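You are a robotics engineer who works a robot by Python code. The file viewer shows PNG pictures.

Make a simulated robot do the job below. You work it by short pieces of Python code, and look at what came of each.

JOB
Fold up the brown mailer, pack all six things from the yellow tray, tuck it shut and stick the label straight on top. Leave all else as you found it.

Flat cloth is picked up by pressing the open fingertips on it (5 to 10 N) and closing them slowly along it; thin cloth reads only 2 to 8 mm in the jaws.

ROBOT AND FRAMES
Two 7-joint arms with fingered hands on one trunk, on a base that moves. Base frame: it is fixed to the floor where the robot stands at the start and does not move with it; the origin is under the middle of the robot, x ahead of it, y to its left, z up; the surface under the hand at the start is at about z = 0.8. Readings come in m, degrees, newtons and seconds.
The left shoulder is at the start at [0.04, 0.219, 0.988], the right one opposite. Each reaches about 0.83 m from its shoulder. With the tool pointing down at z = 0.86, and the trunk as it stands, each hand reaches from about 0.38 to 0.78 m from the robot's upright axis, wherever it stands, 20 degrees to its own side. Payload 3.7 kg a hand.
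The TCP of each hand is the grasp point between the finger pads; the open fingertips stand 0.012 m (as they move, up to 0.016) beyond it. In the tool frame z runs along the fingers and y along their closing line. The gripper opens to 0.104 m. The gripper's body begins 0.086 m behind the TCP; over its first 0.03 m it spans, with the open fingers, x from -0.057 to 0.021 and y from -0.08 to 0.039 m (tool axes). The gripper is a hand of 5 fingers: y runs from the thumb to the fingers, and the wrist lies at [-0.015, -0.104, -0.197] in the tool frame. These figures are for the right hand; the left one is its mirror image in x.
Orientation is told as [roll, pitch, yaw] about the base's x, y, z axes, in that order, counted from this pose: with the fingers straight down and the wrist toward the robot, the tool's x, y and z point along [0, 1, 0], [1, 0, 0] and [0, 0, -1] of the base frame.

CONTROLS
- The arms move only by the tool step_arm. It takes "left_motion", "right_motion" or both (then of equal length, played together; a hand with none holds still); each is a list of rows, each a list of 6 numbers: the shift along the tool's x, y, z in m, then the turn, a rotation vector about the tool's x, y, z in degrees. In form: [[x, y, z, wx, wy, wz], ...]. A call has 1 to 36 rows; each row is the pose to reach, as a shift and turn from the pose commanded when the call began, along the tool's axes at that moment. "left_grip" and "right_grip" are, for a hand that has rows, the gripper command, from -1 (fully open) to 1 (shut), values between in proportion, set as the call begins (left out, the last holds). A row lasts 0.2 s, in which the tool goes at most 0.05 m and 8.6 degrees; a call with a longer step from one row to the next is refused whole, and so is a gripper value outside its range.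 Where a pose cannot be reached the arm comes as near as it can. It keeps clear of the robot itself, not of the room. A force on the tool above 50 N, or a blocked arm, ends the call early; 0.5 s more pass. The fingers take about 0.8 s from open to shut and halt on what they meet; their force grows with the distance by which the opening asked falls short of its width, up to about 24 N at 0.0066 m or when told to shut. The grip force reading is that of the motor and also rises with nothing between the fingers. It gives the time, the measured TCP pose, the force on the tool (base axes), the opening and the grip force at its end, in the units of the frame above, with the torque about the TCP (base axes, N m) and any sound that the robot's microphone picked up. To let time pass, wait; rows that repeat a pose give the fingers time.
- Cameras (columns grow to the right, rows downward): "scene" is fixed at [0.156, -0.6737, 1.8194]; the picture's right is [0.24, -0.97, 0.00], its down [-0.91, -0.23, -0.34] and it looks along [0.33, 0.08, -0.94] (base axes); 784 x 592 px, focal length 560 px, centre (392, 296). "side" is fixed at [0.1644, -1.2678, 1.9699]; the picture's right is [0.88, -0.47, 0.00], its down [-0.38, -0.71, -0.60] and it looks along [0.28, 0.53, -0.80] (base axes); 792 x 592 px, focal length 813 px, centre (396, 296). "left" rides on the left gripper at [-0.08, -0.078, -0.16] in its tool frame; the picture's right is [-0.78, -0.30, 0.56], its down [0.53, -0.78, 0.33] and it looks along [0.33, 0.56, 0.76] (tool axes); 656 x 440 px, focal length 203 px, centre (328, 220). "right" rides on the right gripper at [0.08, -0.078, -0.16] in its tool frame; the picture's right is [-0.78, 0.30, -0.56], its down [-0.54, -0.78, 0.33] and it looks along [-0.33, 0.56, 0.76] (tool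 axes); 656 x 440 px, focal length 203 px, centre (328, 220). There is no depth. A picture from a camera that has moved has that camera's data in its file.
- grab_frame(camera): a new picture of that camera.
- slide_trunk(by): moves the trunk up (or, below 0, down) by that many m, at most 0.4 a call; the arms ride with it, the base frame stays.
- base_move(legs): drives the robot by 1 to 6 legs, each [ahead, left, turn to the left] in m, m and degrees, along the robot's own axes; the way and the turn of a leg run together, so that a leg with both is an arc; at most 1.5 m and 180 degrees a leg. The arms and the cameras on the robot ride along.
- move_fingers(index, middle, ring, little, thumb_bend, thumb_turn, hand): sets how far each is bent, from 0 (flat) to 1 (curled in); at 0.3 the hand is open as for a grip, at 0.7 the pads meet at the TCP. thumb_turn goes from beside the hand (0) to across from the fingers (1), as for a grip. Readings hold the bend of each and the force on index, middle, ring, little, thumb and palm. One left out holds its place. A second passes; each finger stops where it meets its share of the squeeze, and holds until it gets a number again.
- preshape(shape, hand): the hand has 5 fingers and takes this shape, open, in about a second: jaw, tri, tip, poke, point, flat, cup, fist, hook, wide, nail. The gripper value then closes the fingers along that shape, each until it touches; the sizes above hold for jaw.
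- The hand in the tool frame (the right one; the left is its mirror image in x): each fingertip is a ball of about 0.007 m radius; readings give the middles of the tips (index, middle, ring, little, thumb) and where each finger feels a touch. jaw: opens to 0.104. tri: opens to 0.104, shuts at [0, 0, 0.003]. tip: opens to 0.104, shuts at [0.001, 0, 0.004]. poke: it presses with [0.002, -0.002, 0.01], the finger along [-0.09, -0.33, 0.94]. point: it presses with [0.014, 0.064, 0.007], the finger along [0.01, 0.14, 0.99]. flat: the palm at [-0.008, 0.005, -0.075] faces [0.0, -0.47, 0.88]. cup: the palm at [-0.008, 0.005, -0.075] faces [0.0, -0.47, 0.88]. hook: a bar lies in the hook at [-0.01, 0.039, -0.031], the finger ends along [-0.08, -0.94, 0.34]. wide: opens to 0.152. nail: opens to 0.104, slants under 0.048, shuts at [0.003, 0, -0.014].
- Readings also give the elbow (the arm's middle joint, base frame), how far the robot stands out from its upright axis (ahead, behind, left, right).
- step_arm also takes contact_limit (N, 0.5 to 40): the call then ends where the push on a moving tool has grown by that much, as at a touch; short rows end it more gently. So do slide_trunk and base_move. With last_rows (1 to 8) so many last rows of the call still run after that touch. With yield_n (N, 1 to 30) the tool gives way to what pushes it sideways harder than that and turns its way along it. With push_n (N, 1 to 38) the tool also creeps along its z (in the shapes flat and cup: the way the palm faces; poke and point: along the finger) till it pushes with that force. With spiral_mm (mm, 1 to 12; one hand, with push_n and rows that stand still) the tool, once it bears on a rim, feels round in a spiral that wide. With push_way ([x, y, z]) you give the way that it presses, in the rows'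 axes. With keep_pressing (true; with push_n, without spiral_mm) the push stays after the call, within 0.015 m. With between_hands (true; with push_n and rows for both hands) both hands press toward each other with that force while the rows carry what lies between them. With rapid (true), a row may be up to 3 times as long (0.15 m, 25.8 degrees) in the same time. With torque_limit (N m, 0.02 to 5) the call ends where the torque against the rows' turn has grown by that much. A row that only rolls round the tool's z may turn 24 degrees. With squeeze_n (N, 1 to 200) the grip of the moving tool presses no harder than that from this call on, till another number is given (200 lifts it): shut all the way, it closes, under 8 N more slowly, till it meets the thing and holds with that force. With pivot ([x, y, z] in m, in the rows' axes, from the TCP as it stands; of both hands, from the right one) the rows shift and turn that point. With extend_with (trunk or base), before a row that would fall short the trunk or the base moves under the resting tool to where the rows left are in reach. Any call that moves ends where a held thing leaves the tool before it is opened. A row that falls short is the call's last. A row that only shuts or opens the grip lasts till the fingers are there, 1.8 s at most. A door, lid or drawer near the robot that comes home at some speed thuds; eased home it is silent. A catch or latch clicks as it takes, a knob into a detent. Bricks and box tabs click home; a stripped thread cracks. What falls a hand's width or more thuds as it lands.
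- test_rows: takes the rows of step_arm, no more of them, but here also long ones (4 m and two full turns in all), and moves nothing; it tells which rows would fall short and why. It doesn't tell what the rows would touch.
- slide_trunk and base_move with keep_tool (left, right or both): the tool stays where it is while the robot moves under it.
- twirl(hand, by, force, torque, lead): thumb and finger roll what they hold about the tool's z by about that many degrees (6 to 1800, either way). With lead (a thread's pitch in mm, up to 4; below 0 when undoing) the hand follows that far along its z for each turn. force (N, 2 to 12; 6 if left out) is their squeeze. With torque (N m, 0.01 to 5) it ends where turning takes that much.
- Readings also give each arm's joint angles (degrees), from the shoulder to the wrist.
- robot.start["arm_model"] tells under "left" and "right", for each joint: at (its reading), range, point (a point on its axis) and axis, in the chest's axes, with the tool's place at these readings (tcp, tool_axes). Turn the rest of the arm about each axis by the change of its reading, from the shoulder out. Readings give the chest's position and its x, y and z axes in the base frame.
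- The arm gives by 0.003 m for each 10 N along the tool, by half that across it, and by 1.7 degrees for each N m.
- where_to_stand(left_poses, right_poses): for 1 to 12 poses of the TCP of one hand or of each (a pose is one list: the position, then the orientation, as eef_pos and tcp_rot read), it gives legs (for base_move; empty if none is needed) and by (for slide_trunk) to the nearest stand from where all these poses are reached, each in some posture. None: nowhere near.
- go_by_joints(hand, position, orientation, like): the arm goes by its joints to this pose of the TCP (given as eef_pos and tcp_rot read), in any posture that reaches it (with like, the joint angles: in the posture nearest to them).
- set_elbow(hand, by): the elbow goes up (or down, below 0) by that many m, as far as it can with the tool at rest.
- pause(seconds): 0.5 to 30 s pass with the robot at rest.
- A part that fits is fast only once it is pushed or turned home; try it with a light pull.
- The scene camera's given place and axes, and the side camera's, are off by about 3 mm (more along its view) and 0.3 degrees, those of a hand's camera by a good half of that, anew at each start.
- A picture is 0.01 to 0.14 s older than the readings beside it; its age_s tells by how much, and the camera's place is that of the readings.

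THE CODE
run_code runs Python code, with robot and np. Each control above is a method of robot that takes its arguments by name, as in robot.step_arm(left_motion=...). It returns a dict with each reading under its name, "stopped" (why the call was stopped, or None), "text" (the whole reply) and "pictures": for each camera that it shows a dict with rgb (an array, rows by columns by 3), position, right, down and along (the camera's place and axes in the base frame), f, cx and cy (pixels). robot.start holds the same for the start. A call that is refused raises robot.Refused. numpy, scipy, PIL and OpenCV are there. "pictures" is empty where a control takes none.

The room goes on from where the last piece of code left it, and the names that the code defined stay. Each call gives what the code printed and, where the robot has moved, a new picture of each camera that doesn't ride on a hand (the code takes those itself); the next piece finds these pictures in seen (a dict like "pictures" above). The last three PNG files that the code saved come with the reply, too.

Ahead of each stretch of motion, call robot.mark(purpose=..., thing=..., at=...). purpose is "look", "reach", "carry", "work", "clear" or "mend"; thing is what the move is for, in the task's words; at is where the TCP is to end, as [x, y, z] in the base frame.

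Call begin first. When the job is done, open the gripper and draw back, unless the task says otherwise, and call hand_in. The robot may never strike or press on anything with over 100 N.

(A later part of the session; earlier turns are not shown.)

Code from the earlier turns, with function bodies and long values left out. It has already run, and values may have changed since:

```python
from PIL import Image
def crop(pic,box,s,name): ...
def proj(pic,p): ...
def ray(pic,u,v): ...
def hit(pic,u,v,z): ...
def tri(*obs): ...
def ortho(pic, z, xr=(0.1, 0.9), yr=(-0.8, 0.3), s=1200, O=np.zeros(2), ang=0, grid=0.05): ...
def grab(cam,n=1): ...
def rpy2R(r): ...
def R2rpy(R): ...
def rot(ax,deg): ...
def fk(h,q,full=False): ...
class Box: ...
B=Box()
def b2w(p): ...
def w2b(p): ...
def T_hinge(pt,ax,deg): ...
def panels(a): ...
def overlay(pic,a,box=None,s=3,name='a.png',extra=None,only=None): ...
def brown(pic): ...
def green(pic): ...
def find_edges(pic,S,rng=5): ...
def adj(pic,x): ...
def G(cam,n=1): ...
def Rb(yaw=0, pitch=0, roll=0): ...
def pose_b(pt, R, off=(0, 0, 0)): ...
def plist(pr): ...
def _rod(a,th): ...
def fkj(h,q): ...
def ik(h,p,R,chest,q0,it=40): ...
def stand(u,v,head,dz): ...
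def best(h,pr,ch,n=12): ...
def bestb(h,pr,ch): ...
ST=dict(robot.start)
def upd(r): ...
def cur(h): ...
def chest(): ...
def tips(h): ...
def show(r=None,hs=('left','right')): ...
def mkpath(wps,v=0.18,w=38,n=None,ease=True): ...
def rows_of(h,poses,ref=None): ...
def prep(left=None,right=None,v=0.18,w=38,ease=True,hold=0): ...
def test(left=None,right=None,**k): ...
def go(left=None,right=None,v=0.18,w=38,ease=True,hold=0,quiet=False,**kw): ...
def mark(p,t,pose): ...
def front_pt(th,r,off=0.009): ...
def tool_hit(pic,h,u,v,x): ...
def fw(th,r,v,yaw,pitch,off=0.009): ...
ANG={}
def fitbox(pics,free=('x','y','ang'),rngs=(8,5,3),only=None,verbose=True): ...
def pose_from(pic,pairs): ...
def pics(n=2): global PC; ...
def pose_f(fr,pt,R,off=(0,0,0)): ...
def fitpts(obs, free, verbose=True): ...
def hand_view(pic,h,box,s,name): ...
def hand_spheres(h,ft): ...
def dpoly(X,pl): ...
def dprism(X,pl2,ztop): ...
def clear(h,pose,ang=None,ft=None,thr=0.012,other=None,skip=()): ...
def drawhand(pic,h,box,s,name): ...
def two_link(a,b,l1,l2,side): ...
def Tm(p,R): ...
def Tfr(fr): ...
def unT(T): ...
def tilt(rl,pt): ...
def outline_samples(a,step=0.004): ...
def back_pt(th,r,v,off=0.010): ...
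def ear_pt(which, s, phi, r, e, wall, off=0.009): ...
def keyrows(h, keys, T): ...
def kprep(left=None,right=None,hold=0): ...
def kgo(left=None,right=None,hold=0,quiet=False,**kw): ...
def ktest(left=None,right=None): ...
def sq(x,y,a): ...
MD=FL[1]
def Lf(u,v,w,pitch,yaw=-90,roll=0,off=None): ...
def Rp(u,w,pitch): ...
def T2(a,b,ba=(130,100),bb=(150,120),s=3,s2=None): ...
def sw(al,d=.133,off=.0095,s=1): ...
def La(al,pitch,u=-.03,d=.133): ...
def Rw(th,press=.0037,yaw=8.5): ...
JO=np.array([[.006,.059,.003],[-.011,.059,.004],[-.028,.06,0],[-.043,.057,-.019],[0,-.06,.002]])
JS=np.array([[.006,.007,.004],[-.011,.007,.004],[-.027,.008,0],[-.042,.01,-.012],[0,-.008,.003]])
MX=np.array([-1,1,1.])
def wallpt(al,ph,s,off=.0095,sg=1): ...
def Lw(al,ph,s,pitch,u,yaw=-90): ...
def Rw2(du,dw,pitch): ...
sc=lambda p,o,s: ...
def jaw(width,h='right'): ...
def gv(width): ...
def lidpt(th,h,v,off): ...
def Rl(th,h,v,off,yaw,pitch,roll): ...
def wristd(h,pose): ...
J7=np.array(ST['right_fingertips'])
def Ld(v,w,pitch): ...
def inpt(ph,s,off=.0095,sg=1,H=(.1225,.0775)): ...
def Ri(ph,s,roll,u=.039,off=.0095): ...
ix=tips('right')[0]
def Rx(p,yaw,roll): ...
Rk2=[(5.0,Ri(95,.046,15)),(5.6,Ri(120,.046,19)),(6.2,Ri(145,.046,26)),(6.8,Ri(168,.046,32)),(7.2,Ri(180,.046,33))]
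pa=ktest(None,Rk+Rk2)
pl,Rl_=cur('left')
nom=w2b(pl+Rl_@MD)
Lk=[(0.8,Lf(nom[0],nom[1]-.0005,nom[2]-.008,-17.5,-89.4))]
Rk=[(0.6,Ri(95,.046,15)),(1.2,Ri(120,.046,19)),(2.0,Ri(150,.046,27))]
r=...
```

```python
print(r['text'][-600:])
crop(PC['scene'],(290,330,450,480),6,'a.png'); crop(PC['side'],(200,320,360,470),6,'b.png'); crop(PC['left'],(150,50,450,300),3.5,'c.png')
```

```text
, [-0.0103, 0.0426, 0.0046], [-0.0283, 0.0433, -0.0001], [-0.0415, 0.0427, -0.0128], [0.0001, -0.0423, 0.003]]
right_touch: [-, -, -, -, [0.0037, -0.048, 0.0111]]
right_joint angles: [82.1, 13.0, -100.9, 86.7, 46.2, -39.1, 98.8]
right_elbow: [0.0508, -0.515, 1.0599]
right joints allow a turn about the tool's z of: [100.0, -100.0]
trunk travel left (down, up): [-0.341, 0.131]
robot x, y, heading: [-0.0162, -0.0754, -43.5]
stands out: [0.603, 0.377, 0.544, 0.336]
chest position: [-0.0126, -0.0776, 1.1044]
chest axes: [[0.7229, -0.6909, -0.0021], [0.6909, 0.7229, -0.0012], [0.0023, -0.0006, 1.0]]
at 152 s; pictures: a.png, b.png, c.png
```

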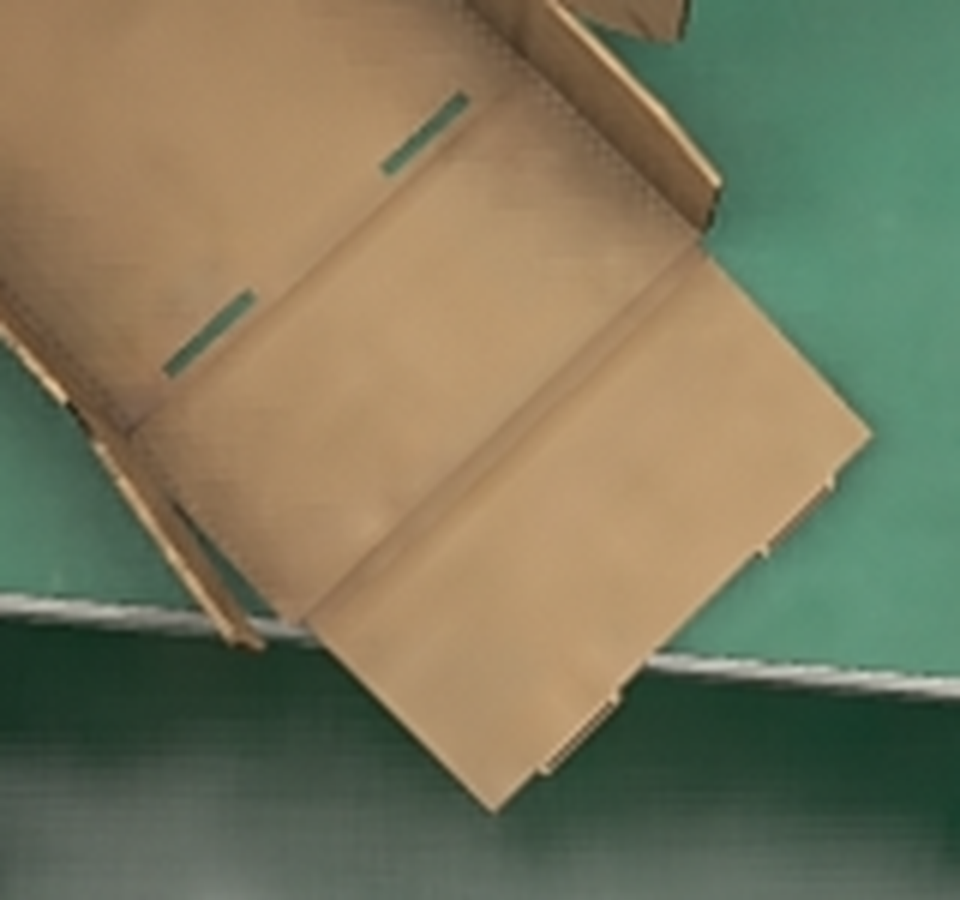

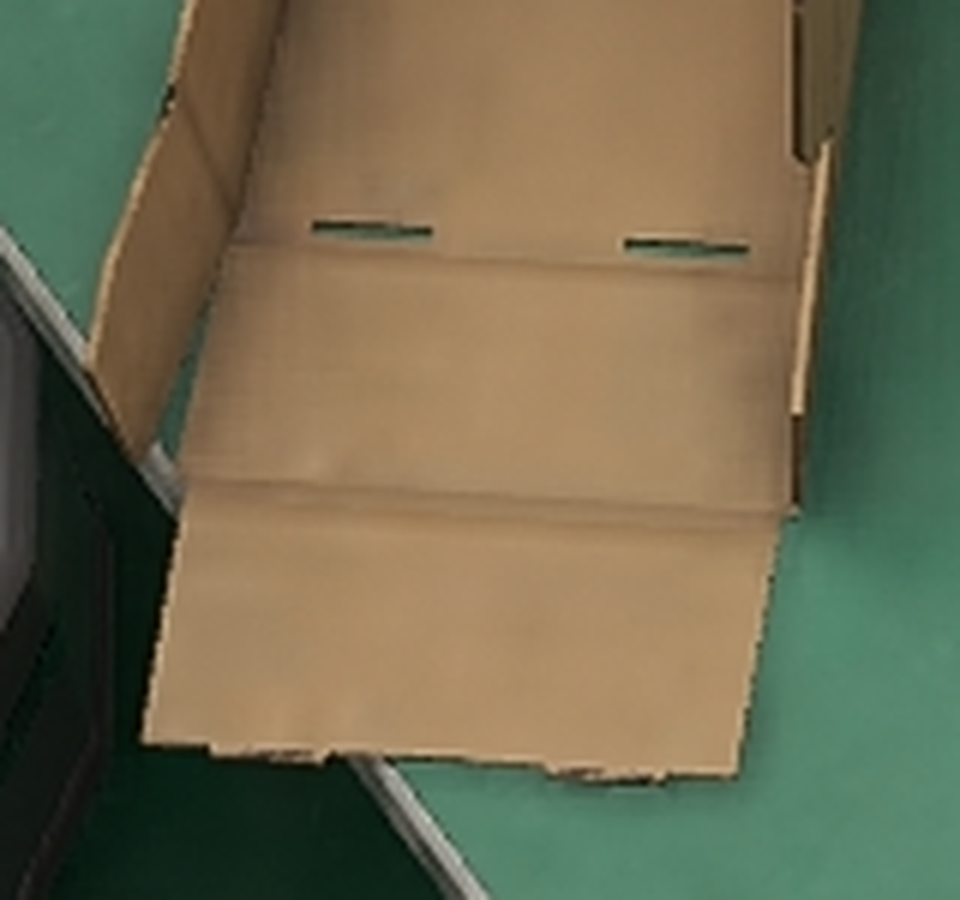

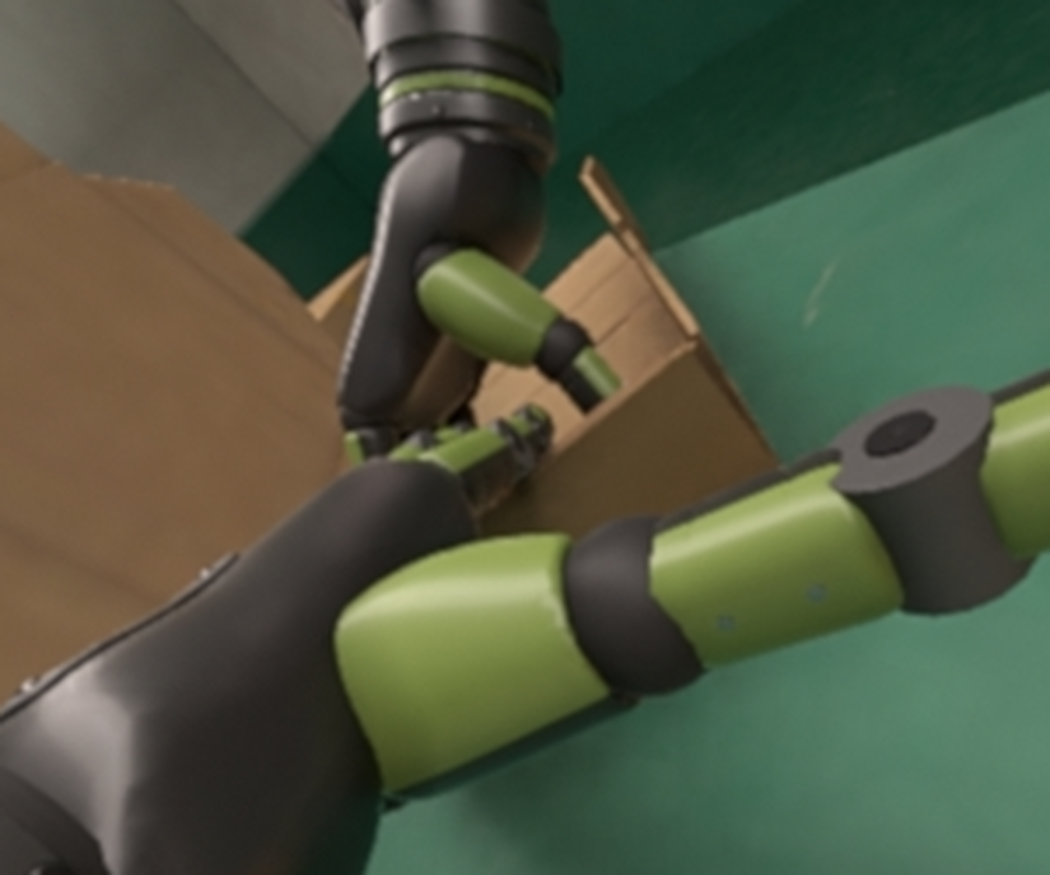

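```python
oldB=(B.O.copy(),B.ang)
fitpts([(PC['scene'],'iR',11,sc((493,813),(290,330),6)),(PC['scene'],'iR',2,sc((873,434),(290,330),6)),(PC['side'],'iR',11,sc((142,742),(200,320),6)),(PC['side'],'iR',2,sc((737,775),(200,320),6)),(PC['scene'],'slotR1',1,sc((461,92),(290,330),6)),(PC['scene'],'slotR-1',1,sc((163,371),(290,330),6))],('x','y','ang'))
fitbox([PC['scene'],PC['side']],('x','y','ang'),(3,2),only=['oR','iR','slotR1','slotR-1'])
fitbox([PC['scene'],PC['side']],('front','back','lid'),(6,4,3),only=['front','efR','back','lid','tuck','dL','dR','ebR'])
fitpts([(PC['right'],'oL',3,sc((232,706),(150,100),3)),(PC['right'],'oL',2,sc((490,160),(150,100),3)),(PC['right'],'iL',11,sc((432,728),(150,100),3))],('oL','iL'))
show(); print(np.round(tips('left')[:4],4),np.round(tips('right'),4), ST['left_touch'])
p,R=cur('left'); print([np.round(w2b(p+R@np.array(t)),4) for t in ST['left_touch'] if t is not None])
overlay(PC['right'],ANG,(190,130,370,370),4.5,'c.png'); overlay(PC['scene'],ANG,(190,200,330,340),7,'a.png'); overlay(PC['left'],ANG,(270,80,400,230),7,'b.png')
```

```text
{'x': 208.1, 'y': -211.0, 'ang': -31.5} [ 0.1  0.  -0.1 -0.   0.3  0.2 -0.1  0.6 -0.4 -0.  -0.4 -0.4]
O [ 0.4169 -0.4229  0.8025] ang -31.66 {'front': 87, 'efL': 90, 'efR': -8, 'back': 85, 'lid': 0, 'dL': np.float64(2.4), 'ebL': 90, 'oL': np.float64(89.0), 'iL': 180} n [35, 34] med 0.06
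O [ 0.4169 -0.4229  0.8025] ang -31.66 {'front': np.float64(84.1), 'efL': 90, 'efR': -8, 'back': np.float64(87.6), 'lid': np.float64(-1.9), 'dL': np.float64(2.4), 'ebL': 90, 'oL': np.float64(89.0), 'iL': 180} n [180, 70] med 0.22
{'oL': 91.3, 'iL': 160.5} [-0.7  2.1  0.5 -2.2 -1.   3.5]
left tcp_b [-0.0175  0.183   0.0236] rpy_b [ -0.4 -16.5 -92.7] F_b [0.2 1.2 3.3] w 0.1684 ff [2.6, 0.0, 0.0, 0.1, 0.1, 0.1] q [ 63.  57. -71.  82. 128. -61. -75.]
right tcp_b [-0.0053  0.0895  0.0292] rpy_b [33.3  0.2 -3. ] F_b [ 0.4 -1.8  1.3] w 0.0709 ff [0.0, 0.0, 0.0, 0.0, 2.2, 0.0] q [  82.   13. -101.   87.   46.  -39.   99.]
[[-0.0331  0.0988  0.0718]
 [-0.0122  0.0863  0.0733]
 [ 0.0103  0.0961  0.0739]
 [ 0.0339  0.1181  0.0802]] [[ 0.0359  0.095   0.0294]
 [ 0.0368  0.0812  0.0196]
 [ 0.0366  0.0636  0.0136]
 [ 0.0351  0.0456  0.017 ]
 [-0.0475  0.0935  0.0269]] [[-0.0111, 0.0747, -0.0301], None, None, None, None]
[array([-0.0314,  0.1205,  0.0738])]
at 152 s; pictures: c.png, a.png, b.png
```

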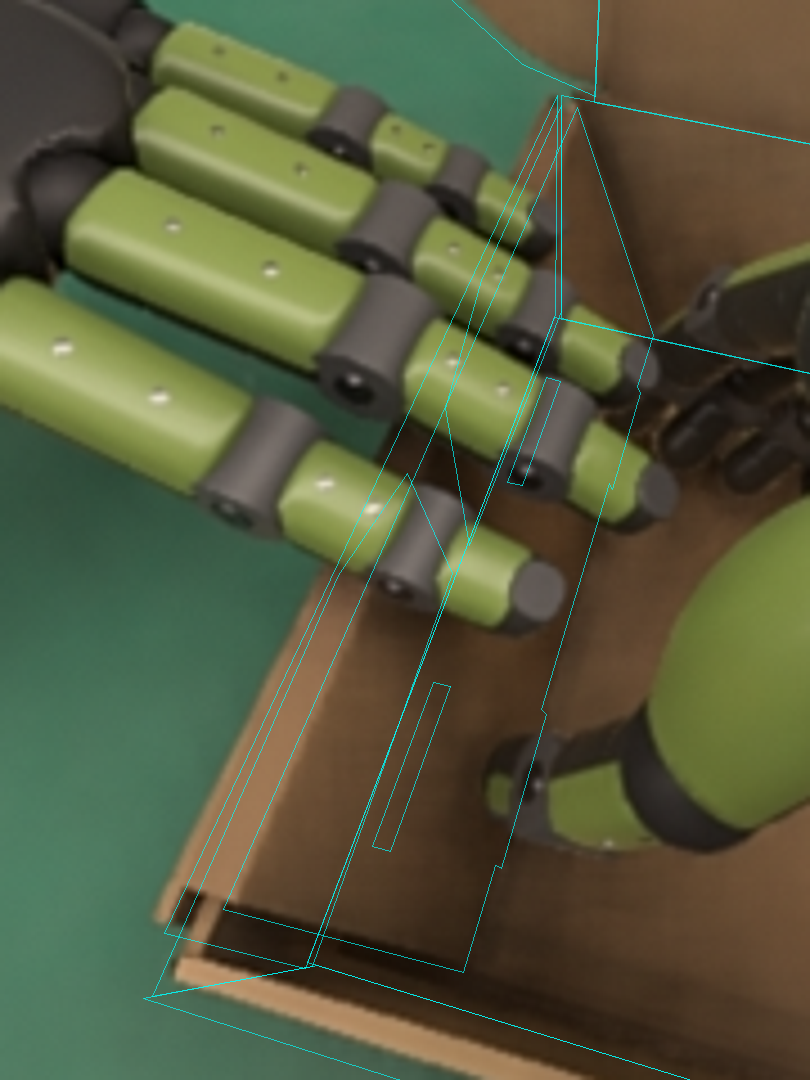

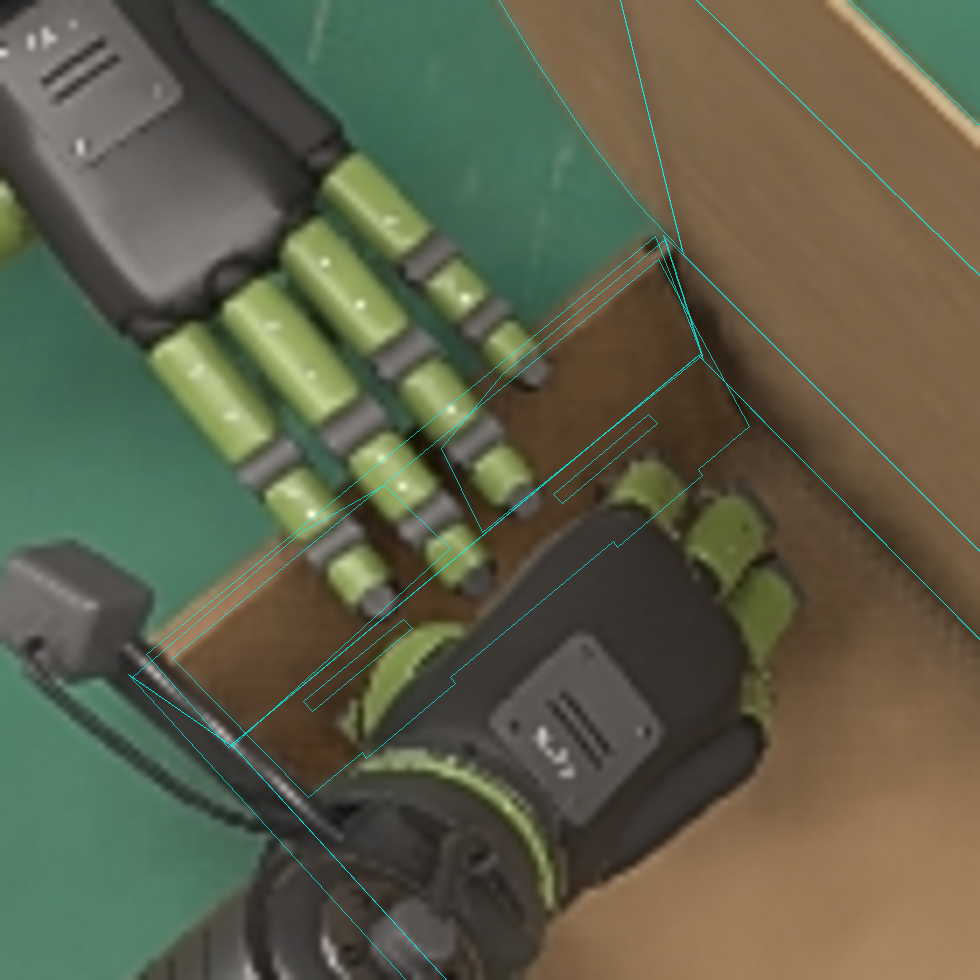

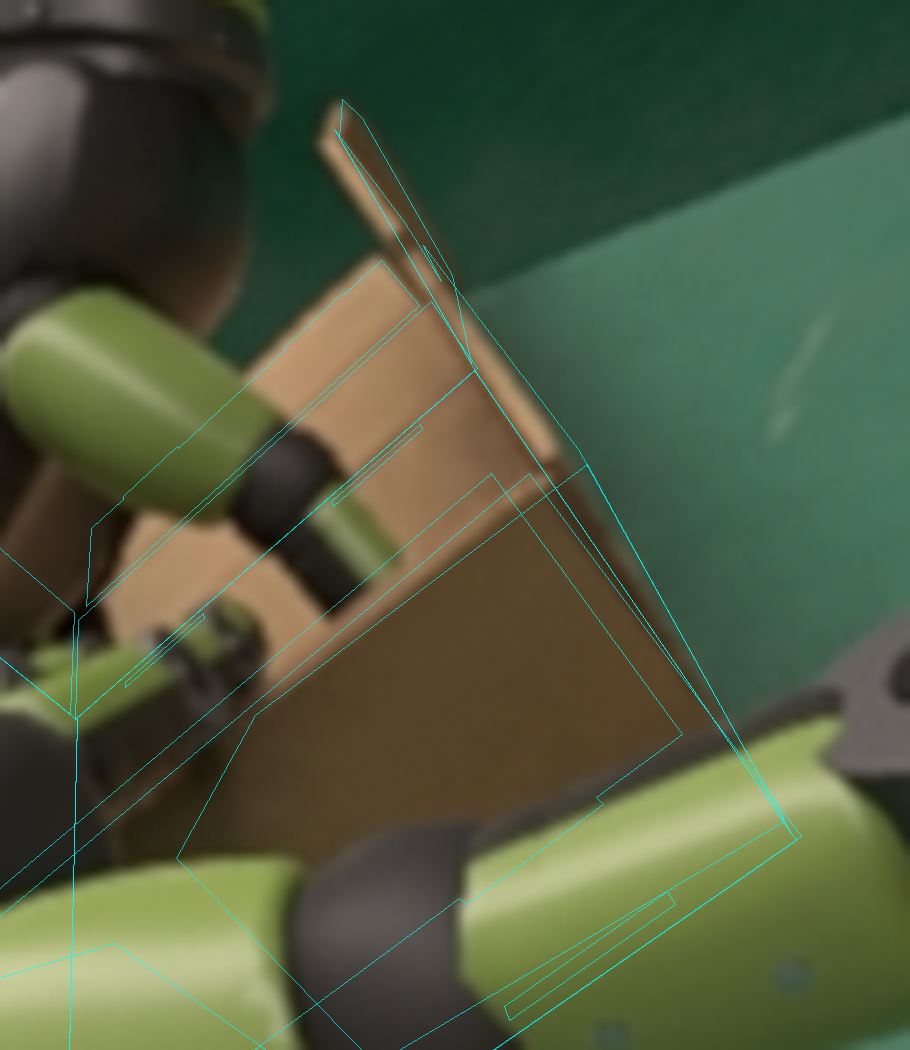

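```python
p,R=cur('left'); dn=[float(x) for x in R.T@np.array([0,0,-1.])]
mark('work','brown mailer: left wall, top down',p)
r=upd(robot.step_arm(left_motion=[[0]*6]*5,push_n=16,push_way=dn,keep_pressing=True)); show(r); print(np.round(tips('left')[:4],4))
p,R=cur('right'); pb=w2b(p); Rr=rot('z',-B.ang)@R
tg=pose_b(pb+[0,.026,-.001],Rr)
mark('work','brown mailer: left inner wall',tg)
r=go(right=[tg],v=.018,ease=False,hold=1,contact_limit=9,quiet=True); show(r); print(np.round(tips('right'),4))
pics(2)
overlay(PC['right'],None,(190,130,400,370),4.5,'c.png'); overlay(PC['scene'],ANG,(170,150,460,480),3,'a.png')
```

```text
stopped: None | t 153.4 | [('left_mean force', [0.01, 0.3, 8.48]), ('right_mean force', [-0.74, -1.7, 0.4])]
   ["left joints allow a turn about the tool's z of: [120.0, -40.0]"]
left tcp_b [-0.0157  0.1824  0.0162] rpy_b [  0.  -17.7 -92.9] F_b [ 0.3  0.9 13.1] w 0.1693 ff [8.8, 0.0, 0.0, 2.0, 0.0, 0.0] q [ 61.  56. -70.  80. 129. -60. -77.]
right tcp_b [-0.0054  0.0911  0.0295] rpy_b [33.2  0.  -3.3] F_b [ 0.6 -2.1  0.6] w 0.0686 ff [0.3, 0.1, 0.1, 0.1, 1.7, 0.1] q [  82.   13. -101.   87.   46.  -39.   99.]
[[-0.0324  0.0979  0.071 ]
 [-0.0108  0.0869  0.068 ]
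 [ 0.0116  0.0966  0.0685]
 [ 0.0361  0.1178  0.0752]]
stopped: stopped in row 6 (right hand): the force on the tool changed by as much as was asked; the commanded pose now lies on the row's line, as far along as the tool got | t 155.1 | []
   ["right joints allow a turn about the tool's z of: [100.0, -100.0]", "stopped in row 6 (right hand): the force on the tool changed by as much as was asked; the commanded pose now lies on the row's line, as far along as the tool got"]
left tcp_b [-0.0161  0.1807  0.0138] rpy_b [  0.1 -17.8 -92.8] F_b [-0.9 -0.3 15.4] w 0.1698 ff [12.1, 0.0, 0.1, 2.2, 0.1, 0.0] q [ 61.  56. -70.  80. 129. -60. -78.]
right tcp_b [-0.0062  0.0976  0.0314] rpy_b [32.9  0.  -3.2] F_b [ 1.2 -4.7  1.6] w 0.073 ff [0.5, 0.0, 0.0, 0.0, 5.0, 0.0] q [  82.   12. -101.   86.   46.  -40.  100.]
[[ 0.036   0.1031  0.0327]
 [ 0.036   0.089   0.0219]
 [ 0.0357  0.0714  0.0161]
 [ 0.0341  0.0534  0.0196]
 [-0.0489  0.103   0.0284]]
at 155 s; pictures: scene, side, c.png, a.png
```

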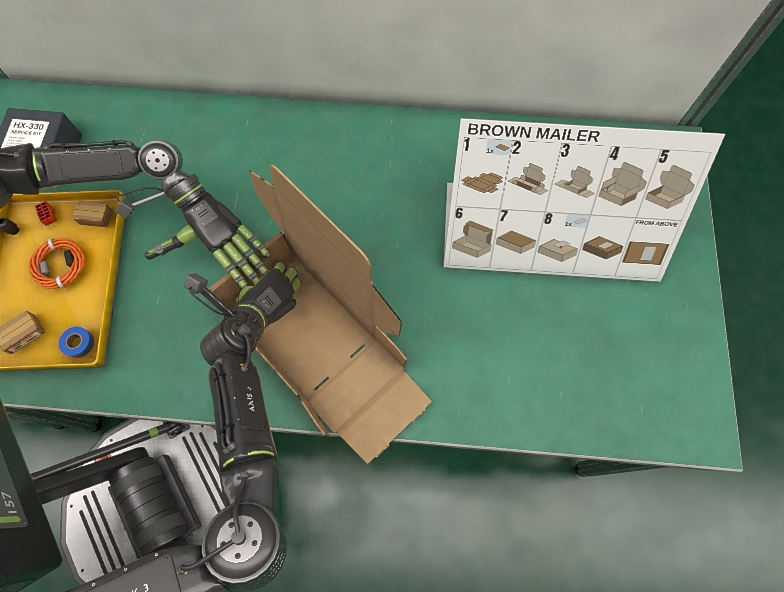

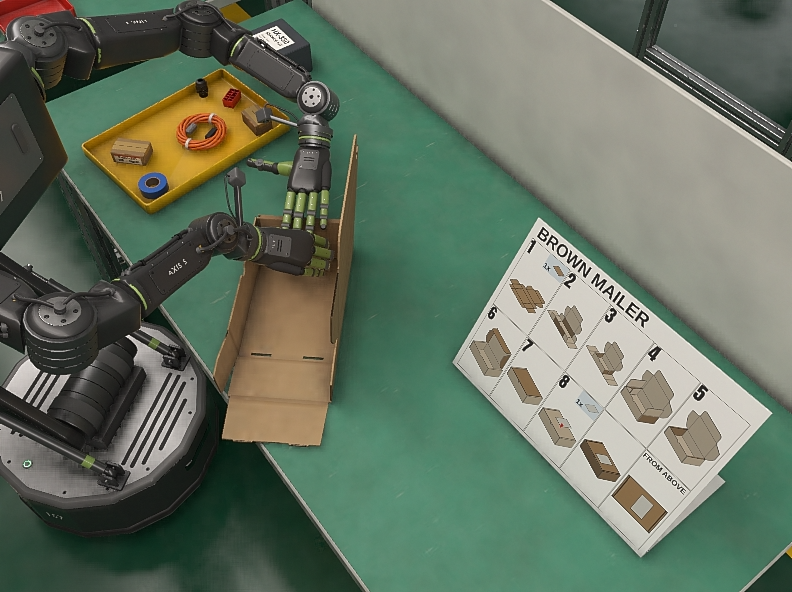

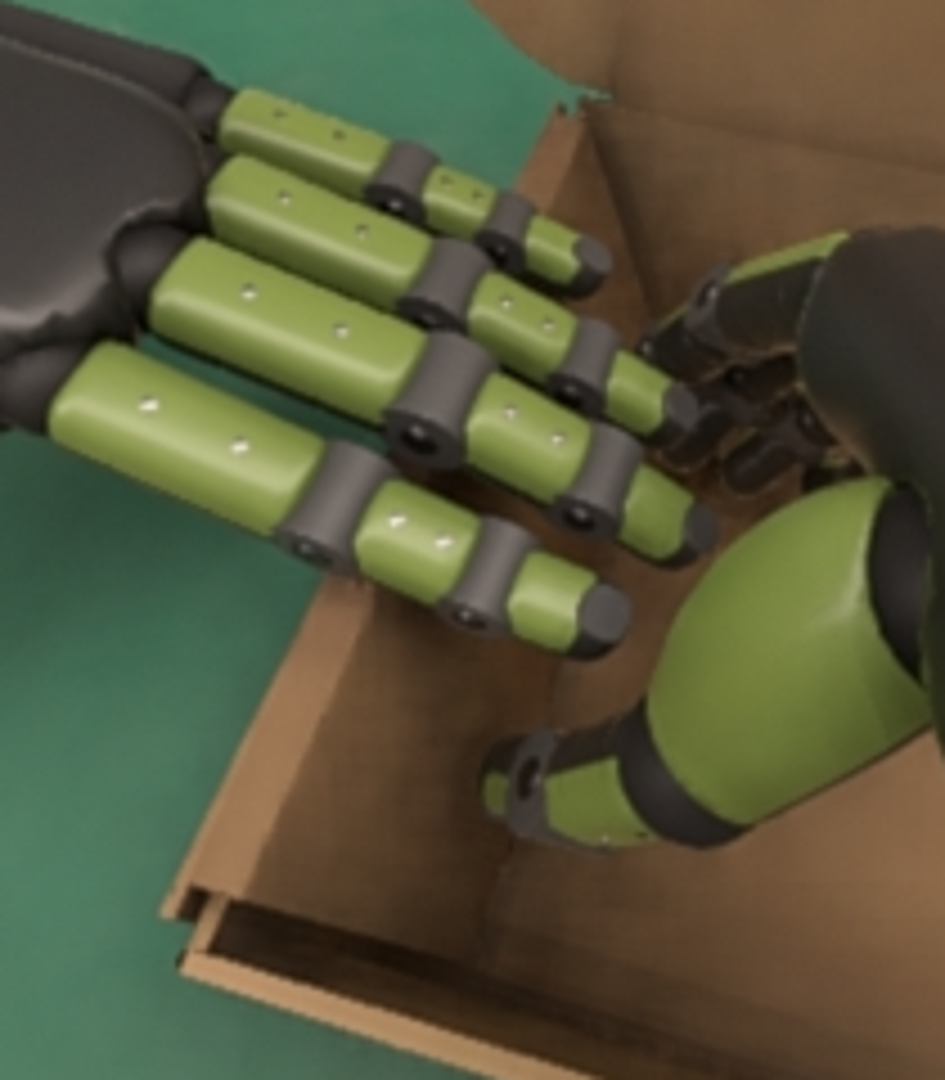

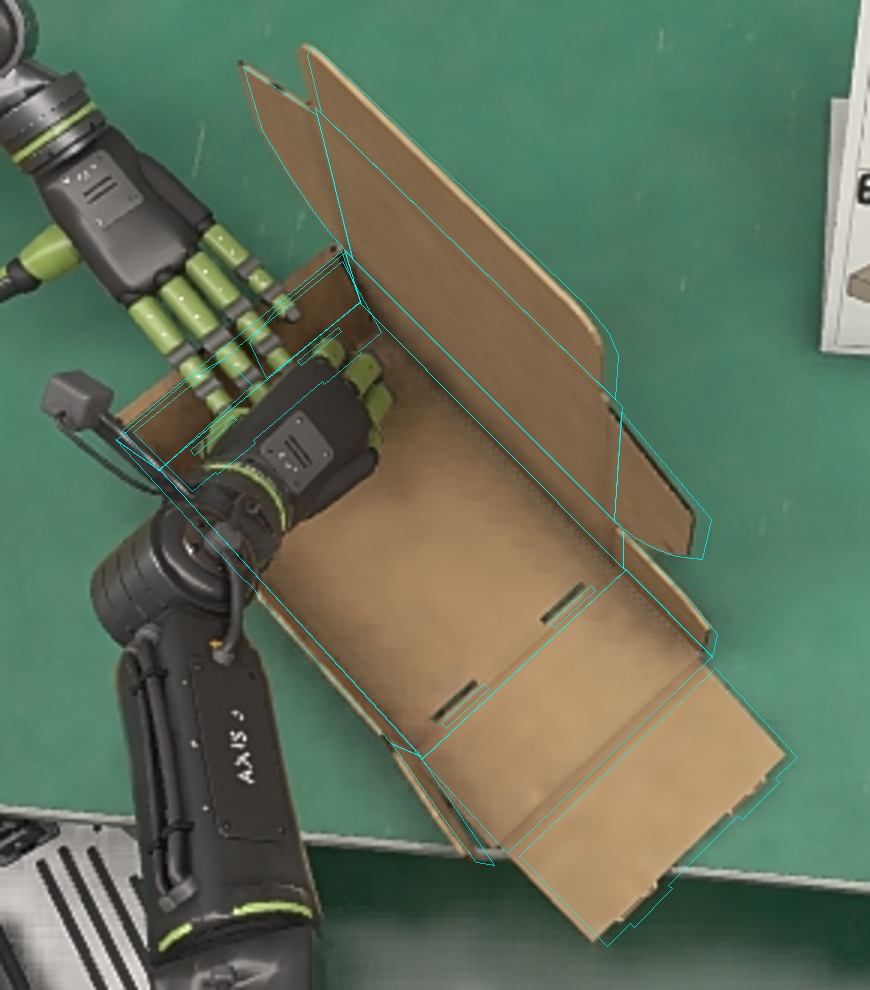

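```python
fitbox([PC['scene'],PC['side']],('x','y','ang'),(6,4,3),only=['oR','iR','slotR1','slotR-1'])
show(); print(np.round(tips('left')[:4],4),np.round(tips('right'),4), ST['left_touch'])
pic=G('right',6)
im=crop(pic,(215,260,345,360),9,'c.png'); a=np.array(im).astype(float); Image.fromarray(np.clip((a/a.max())**.6*255,0,255).astype(np.uint8)).save('c.png')
overlay(PC['scene'],ANG,(290,330,450,480),6,'a.png');overlay(PC['side'],ANG,(200,320,360,470),6,'b.png')
```

```text
O [ 0.4187 -0.4163  0.8025] ang -32.04 {'front': np.float64(84.1), 'efL': 90, 'efR': -8, 'back': np.float64(87.6), 'lid': np.float64(-1.9), 'dL': np.float64(2.4), 'ebL': 90, 'oL': np.float64(91.3), 'iL': np.float64(160.5)} n [38, 44] med 0.2
left tcp_b [-0.0153  0.1741  0.0138] rpy_b [  0.1 -17.8 -92.5] F_b [-0.9 -0.3 15.4] w 0.1698 ff [12.1, 0.0, 0.1, 2.2, 0.1, 0.0] q [ 61.  56. -70.  80. 129. -60. -78.]
right tcp_b [-0.0048  0.091   0.0314] rpy_b [32.9  0.  -2.9] F_b [ 1.3 -4.6  1.6] w 0.073 ff [0.5, 0.0, 0.0, 0.0, 5.0, 0.0] q [  82.   12. -101.   86.   46.  -40.  100.]
[[-0.0298  0.0881  0.071 ]
 [-0.0096  0.0787  0.0658]
 [ 0.0127  0.0887  0.0663]
 [ 0.0375  0.1091  0.0749]] [[ 0.0373  0.0968  0.0327]
 [ 0.0374  0.0828  0.0219]
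 [ 0.0372  0.0651  0.0161]
 [ 0.0358  0.0472  0.0196]
 [-0.0476  0.0962  0.0284]] [[-0.0111, 0.0692, -0.0424], None, None, [0.0538, 0.0673, -0.0422], None]
at 155 s; pictures: c.png, a.png, b.png
```

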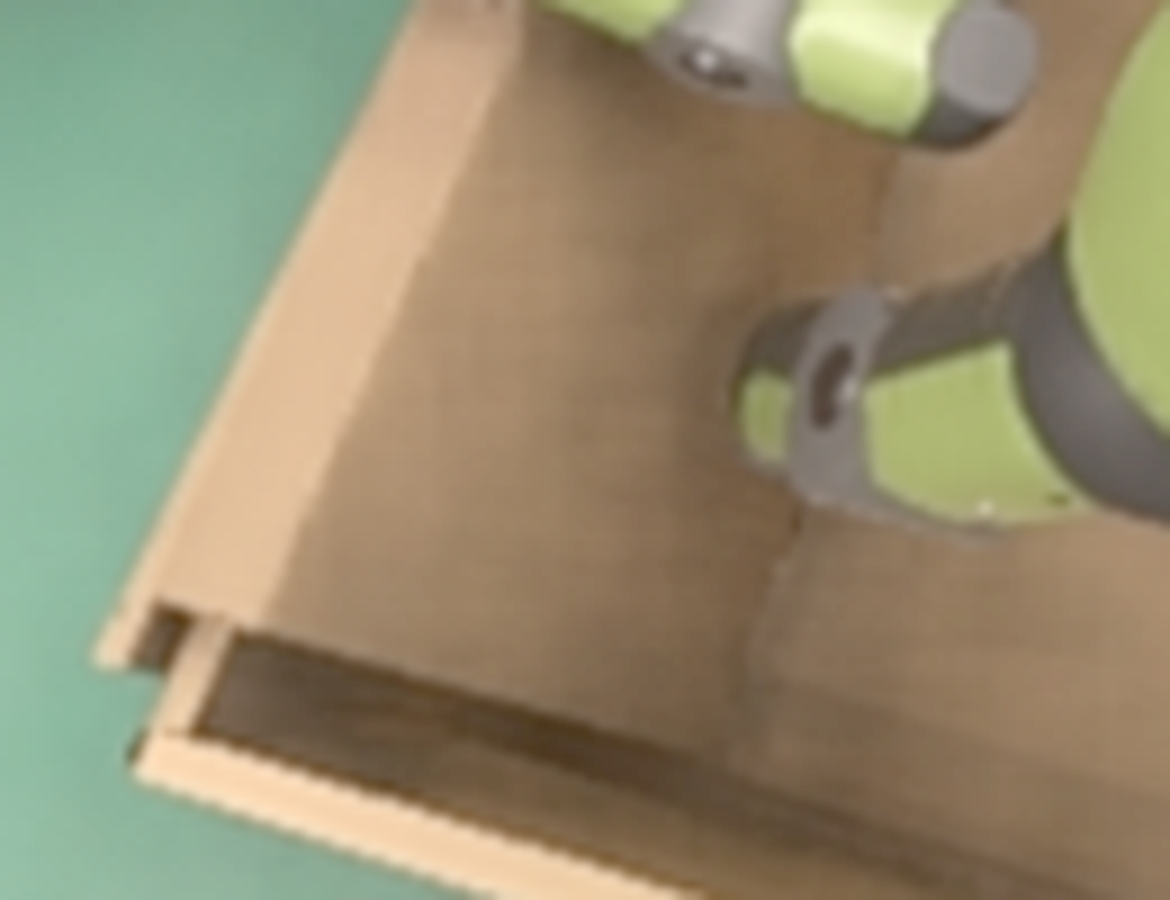

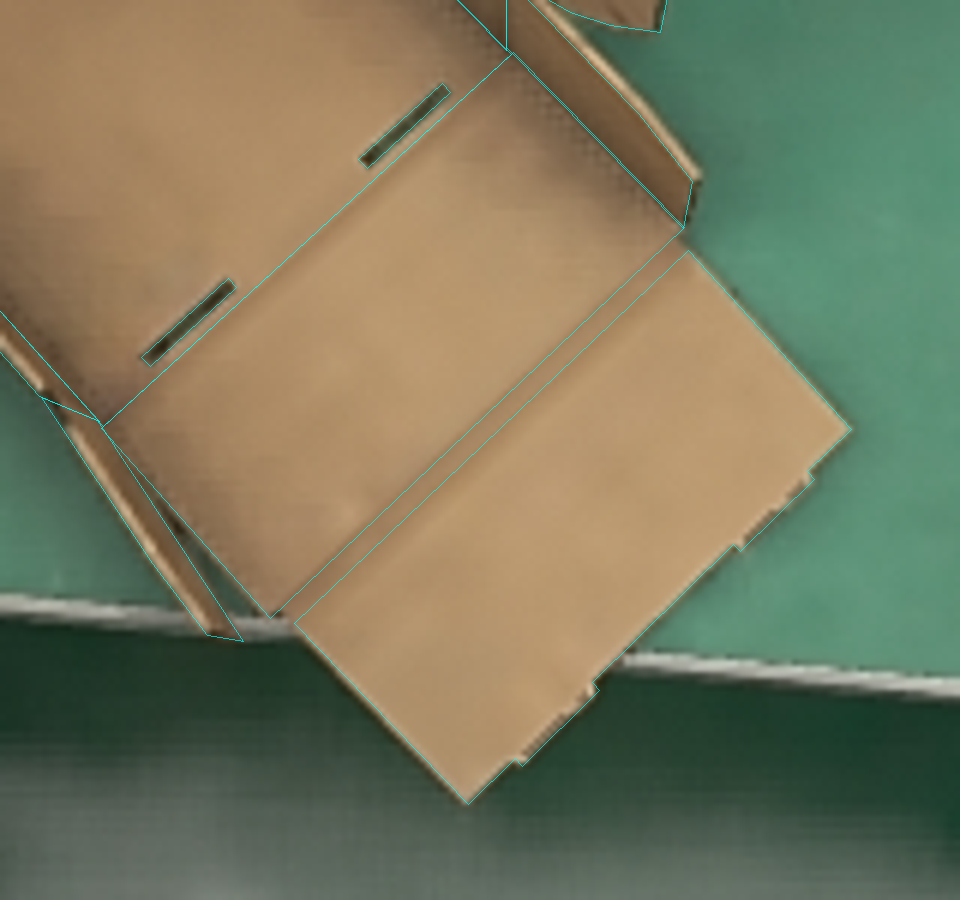

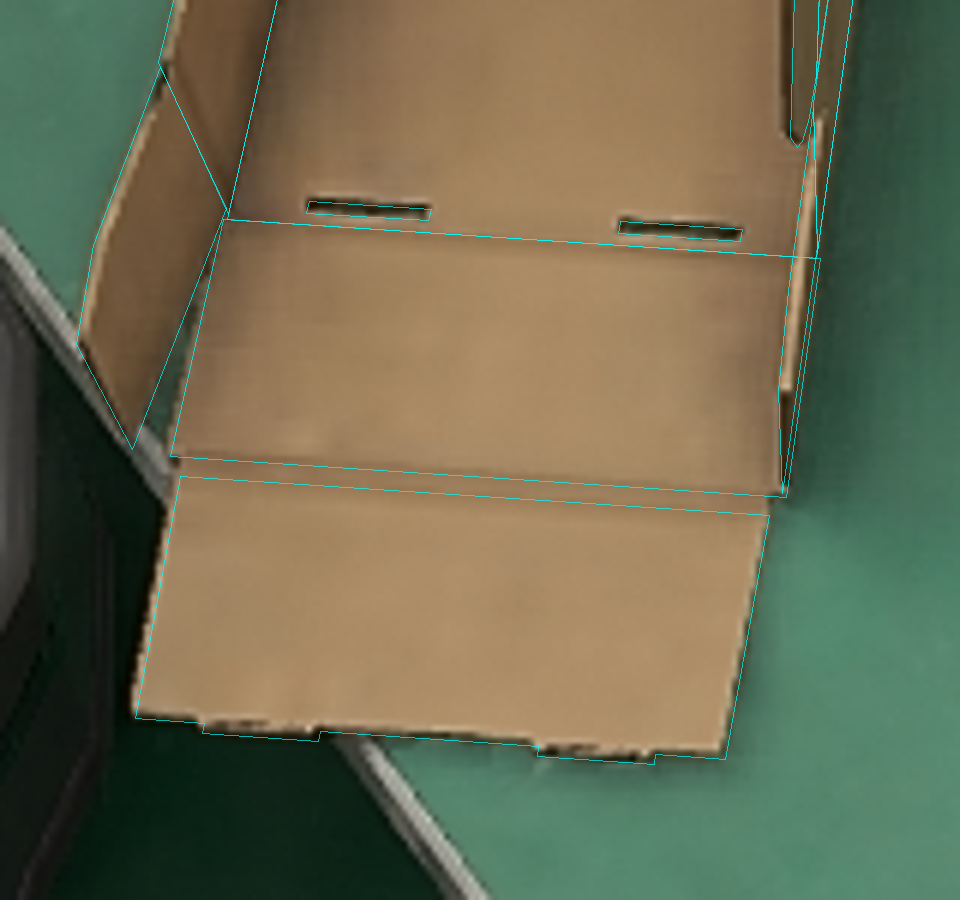

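```python
ANG.update(oL=90,iL=162,front=87)
JL=J7*MX
def jaw(width,h='right'):
    f=np.clip((0.104-width)/0.104,0,1); X=JO*(1-f)+JS*f
    return X*(MX if h=='left' else 1)
p,R=cur('left'); pb=w2b(p)
Lk=[(0.7,pose_b(pb+[0,.004,.024],Rb(-92,-19,0))),(1.7,pose_b([-.008,.195,.075],Rb(-90,-32,0)))]
pa=ktest(Lk)
for q in pa['left']: print(np.round(w2b(q[0]),3),clear('left',q,ANG,other=(cur('right'),None)))
print('open',clear('left',Lk[-1][1],ANG,ft=jaw(.104,'left'),other=(cur('right'),None)))
for wd,pt,w in((.045,-42,.04),(.04,-45,.04),(.035,-50,.04),(.0,-20,.035)):
    J=jaw(wd,'left'); q=pose_b([-.005,.1375,w],Rb(-90,pt,0),J[4]) if wd else pose_b([-.012,.1375,w],Rb(-90,pt,0),J[1])
    print(wd,pt,np.round(w2b(q[0]+q[1]@J[1]),3),clear('left',q,ANG,ft=J,other=(cur('right'),None)),np.round(ik('left',*q,chest(),ST['left_joint angles'])[0]))
```

```text
8 rows: every row is in reach
left fingertips at the last pose, as now bent (base frame): [[0.467, -0.301, 0.94], [0.48, -0.321, 0.936], [0.503, -0.325, 0.935], [0.536, -0.317, 0.939], [0.469, -0.118, 0.922]]
[-0.015  0.175  0.017] efL:{'index': 6} ebL:{'little': 0, 'littletip': 9, 'ring': 10} oL:{'little': -2, 'index': 1, 'ring': 2} iL:{'little': -7, 'ring': -2, 'index': -1} other:{'indextip': 1, 'middletip': 11, 'index': 12}
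[-0.015  0.176  0.025] efL:{'index': 11} ebL:{'little': 7, 'littletip': 12} oL:{'little': 3, 'ring': 8, 'index': 9} iL:{'little': 1, 'ring': 4, 'littletip': 5} other:{'indextip': 3, 'middletip': 8, 'ringtip': 14}
[-0.015  0.177  0.034] oL:{'little': 12} iL:{'little': 11, 'littletip': 11} other:{'indextip': 4, 'middletip': 7, 'ringtip': 15}
[-0.015  0.179  0.042] other:{'indextip': 9, 'middletip': 10, 'ringtip': 18}
[-0.014  0.183  0.051] other:{'middletip': 17, 'indextip': 21, 'ringtip': 26}
[-0.012  0.188  0.061] other:{'middletip': 30}
[-0.01   0.192  0.069] 
[-0.008  0.195  0.074] 
open 
0.045 -42 [0.006 0.092 0.079] efL:{'thumbtip': 2} ebL:{'thumbtip': 7} oL:{'thumbtip': 0, 'thumb': 11} other:{'ringtip': 12, 'index': 13, 'indextip': 13} [ 52.  51. -60.  77. 149. -58. -91.]
0.04 -45 [0.006 0.098 0.078] efL:{'thumbtip': 2} ebL:{'thumbtip': 7} oL:{'thumbtip': 0, 'thumb': 11} iL:{'littletip': 10} other:{'ringtip': 17, 'index': 18, 'indextip': 18} [ 50.  51. -58.  75. 152. -59. -94.]
0.035 -50 [0.006 0.104 0.077] efL:{'thumbtip': 2} ebL:{'thumbtip': 7, 'littletip': 11} oL:{'thumbtip': 0, 'littletip': 8, 'thumb': 12} iL:{'littletip': 4, 'ringtip': 7, 'indextip': 8} other:{'ringtip': 23, 'indextip': 24, 'index': 24} [ 47.  50. -56.  72. 157. -62. -99.]
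0.0 -20 [-0.012  0.137  0.035] efL:{'index': -9, 'middle': -7, 'ring': 2} ebL:{'ring': -5, 'little': 0, 'ringtip': 3} oL:{'middle': -9, 'index': -9, 'ring': -7} iL:{'index': -9, 'middle': -6, 'ring': -6} other:{'index': 27, 'middle': 29} [ 62.  57. -70.  87. 128. -54. -71.]
at 155 s; pictures: scene, side
```

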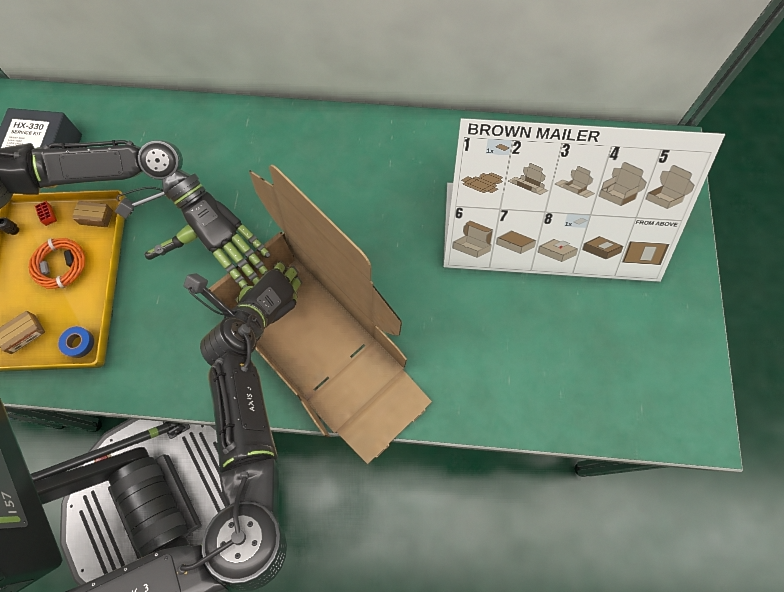

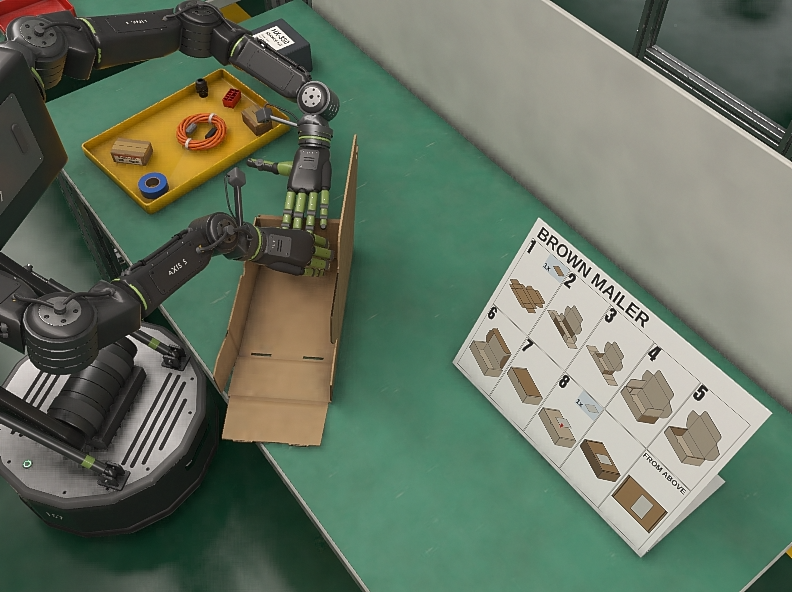

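```python
Lk=[(0.4,pose_b(pb+[0,.002,.012],Rb(-92.3,-18,0))),(0.8,pose_b(pb+[0,.012,.03],Rb(-92,-20,0))),(1.8,pose_b([-.008,.198,.08],Rb(-90,-32,0)))]
mark('reach','brown mailer: left wall',pose_b([-.005,.118,.06],Rb(-90,-42,0)))
r=kgo(Lk,quiet=True); show(r)
r=upd(robot.preshape(shape='jaw',hand='left')); show(r); print(np.round(tips('left'),3),np.round(tips('right'),3))
pics(2)
fitbox([PC['scene'],PC['side']],('x','y','ang'),(10,6,4,3),only=['oR','iR','slotR1','slotR-1'])
overlay(PC['right'],ANG,(190,130,400,370),4.5,'c.png'); overlay(PC['scene'],ANG,(170,150,460,480),3,'a.png')
```

```text
stopped: None | t 157.4 | []
   ["left joints allow a turn about the tool's z of: [110.0, -50.0]"]
left tcp_b [-0.0076  0.1989  0.0691] rpy_b [ -0.3 -29.9 -90.2] F_b [ 0.7 -1.1  0.6] w 0.168 ff [0.0, 0.0, 0.0, 0.1, 0.0, 0.0] q [ 57.  61. -61.  78. 141. -65. -83.]
right tcp_b [-0.0033  0.0922  0.0298] rpy_b [32.9 -0.1 -3.2] F_b [-0.4 -0.6  1. ] w 0.0697 ff [1.4, 0.0, 0.0, 0.0, 0.0, 0.0] q [  82.   12. -101.   86.   45.  -40.  101.]
stopped: None | t 158.3 | []
left tcp_b [-0.0077  0.199   0.0689] rpy_b [ -0.2 -29.9 -90.2] F_b [ 0.3  0.4 -0.6] w 0.1018 ff [0.1, 0.0, 0.0, 0.1, 0.0, 0.1] q [ 57.  61. -62.  78. 141. -65. -83.]
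right tcp_b [-0.0033  0.0924  0.0298] rpy_b [32.9 -0.2 -3.2] F_b [ 0.2 -1.5  1.8] w 0.0698 ff [1.2, 0.0, 0.0, 0.0, 0.0, 0.0] q [  82.   12. -101.   86.   45.  -40.  101.]
[[-0.014  0.145  0.098]
 [ 0.003  0.141  0.098]
 [ 0.02   0.144  0.102]
 [ 0.037  0.157  0.118]
 [-0.018  0.252  0.037]] [[ 0.039  0.097  0.029]
 [ 0.039  0.084  0.02 ]
 [ 0.039  0.066  0.015]
 [ 0.037  0.048  0.018]
 [-0.046  0.098  0.027]]
O [ 0.4211 -0.4063  0.8025] ang -33.59 {'front': 87, 'efL': 90, 'efR': -8, 'back': np.float64(87.6), 'lid': np.float64(-1.9), 'dL': np.float64(2.4), 'ebL': 90, 'oL': 90, 'iL': 162} n [39, 47] med 0.12
at 158 s; pictures: scene, side, c.png, a.png
```

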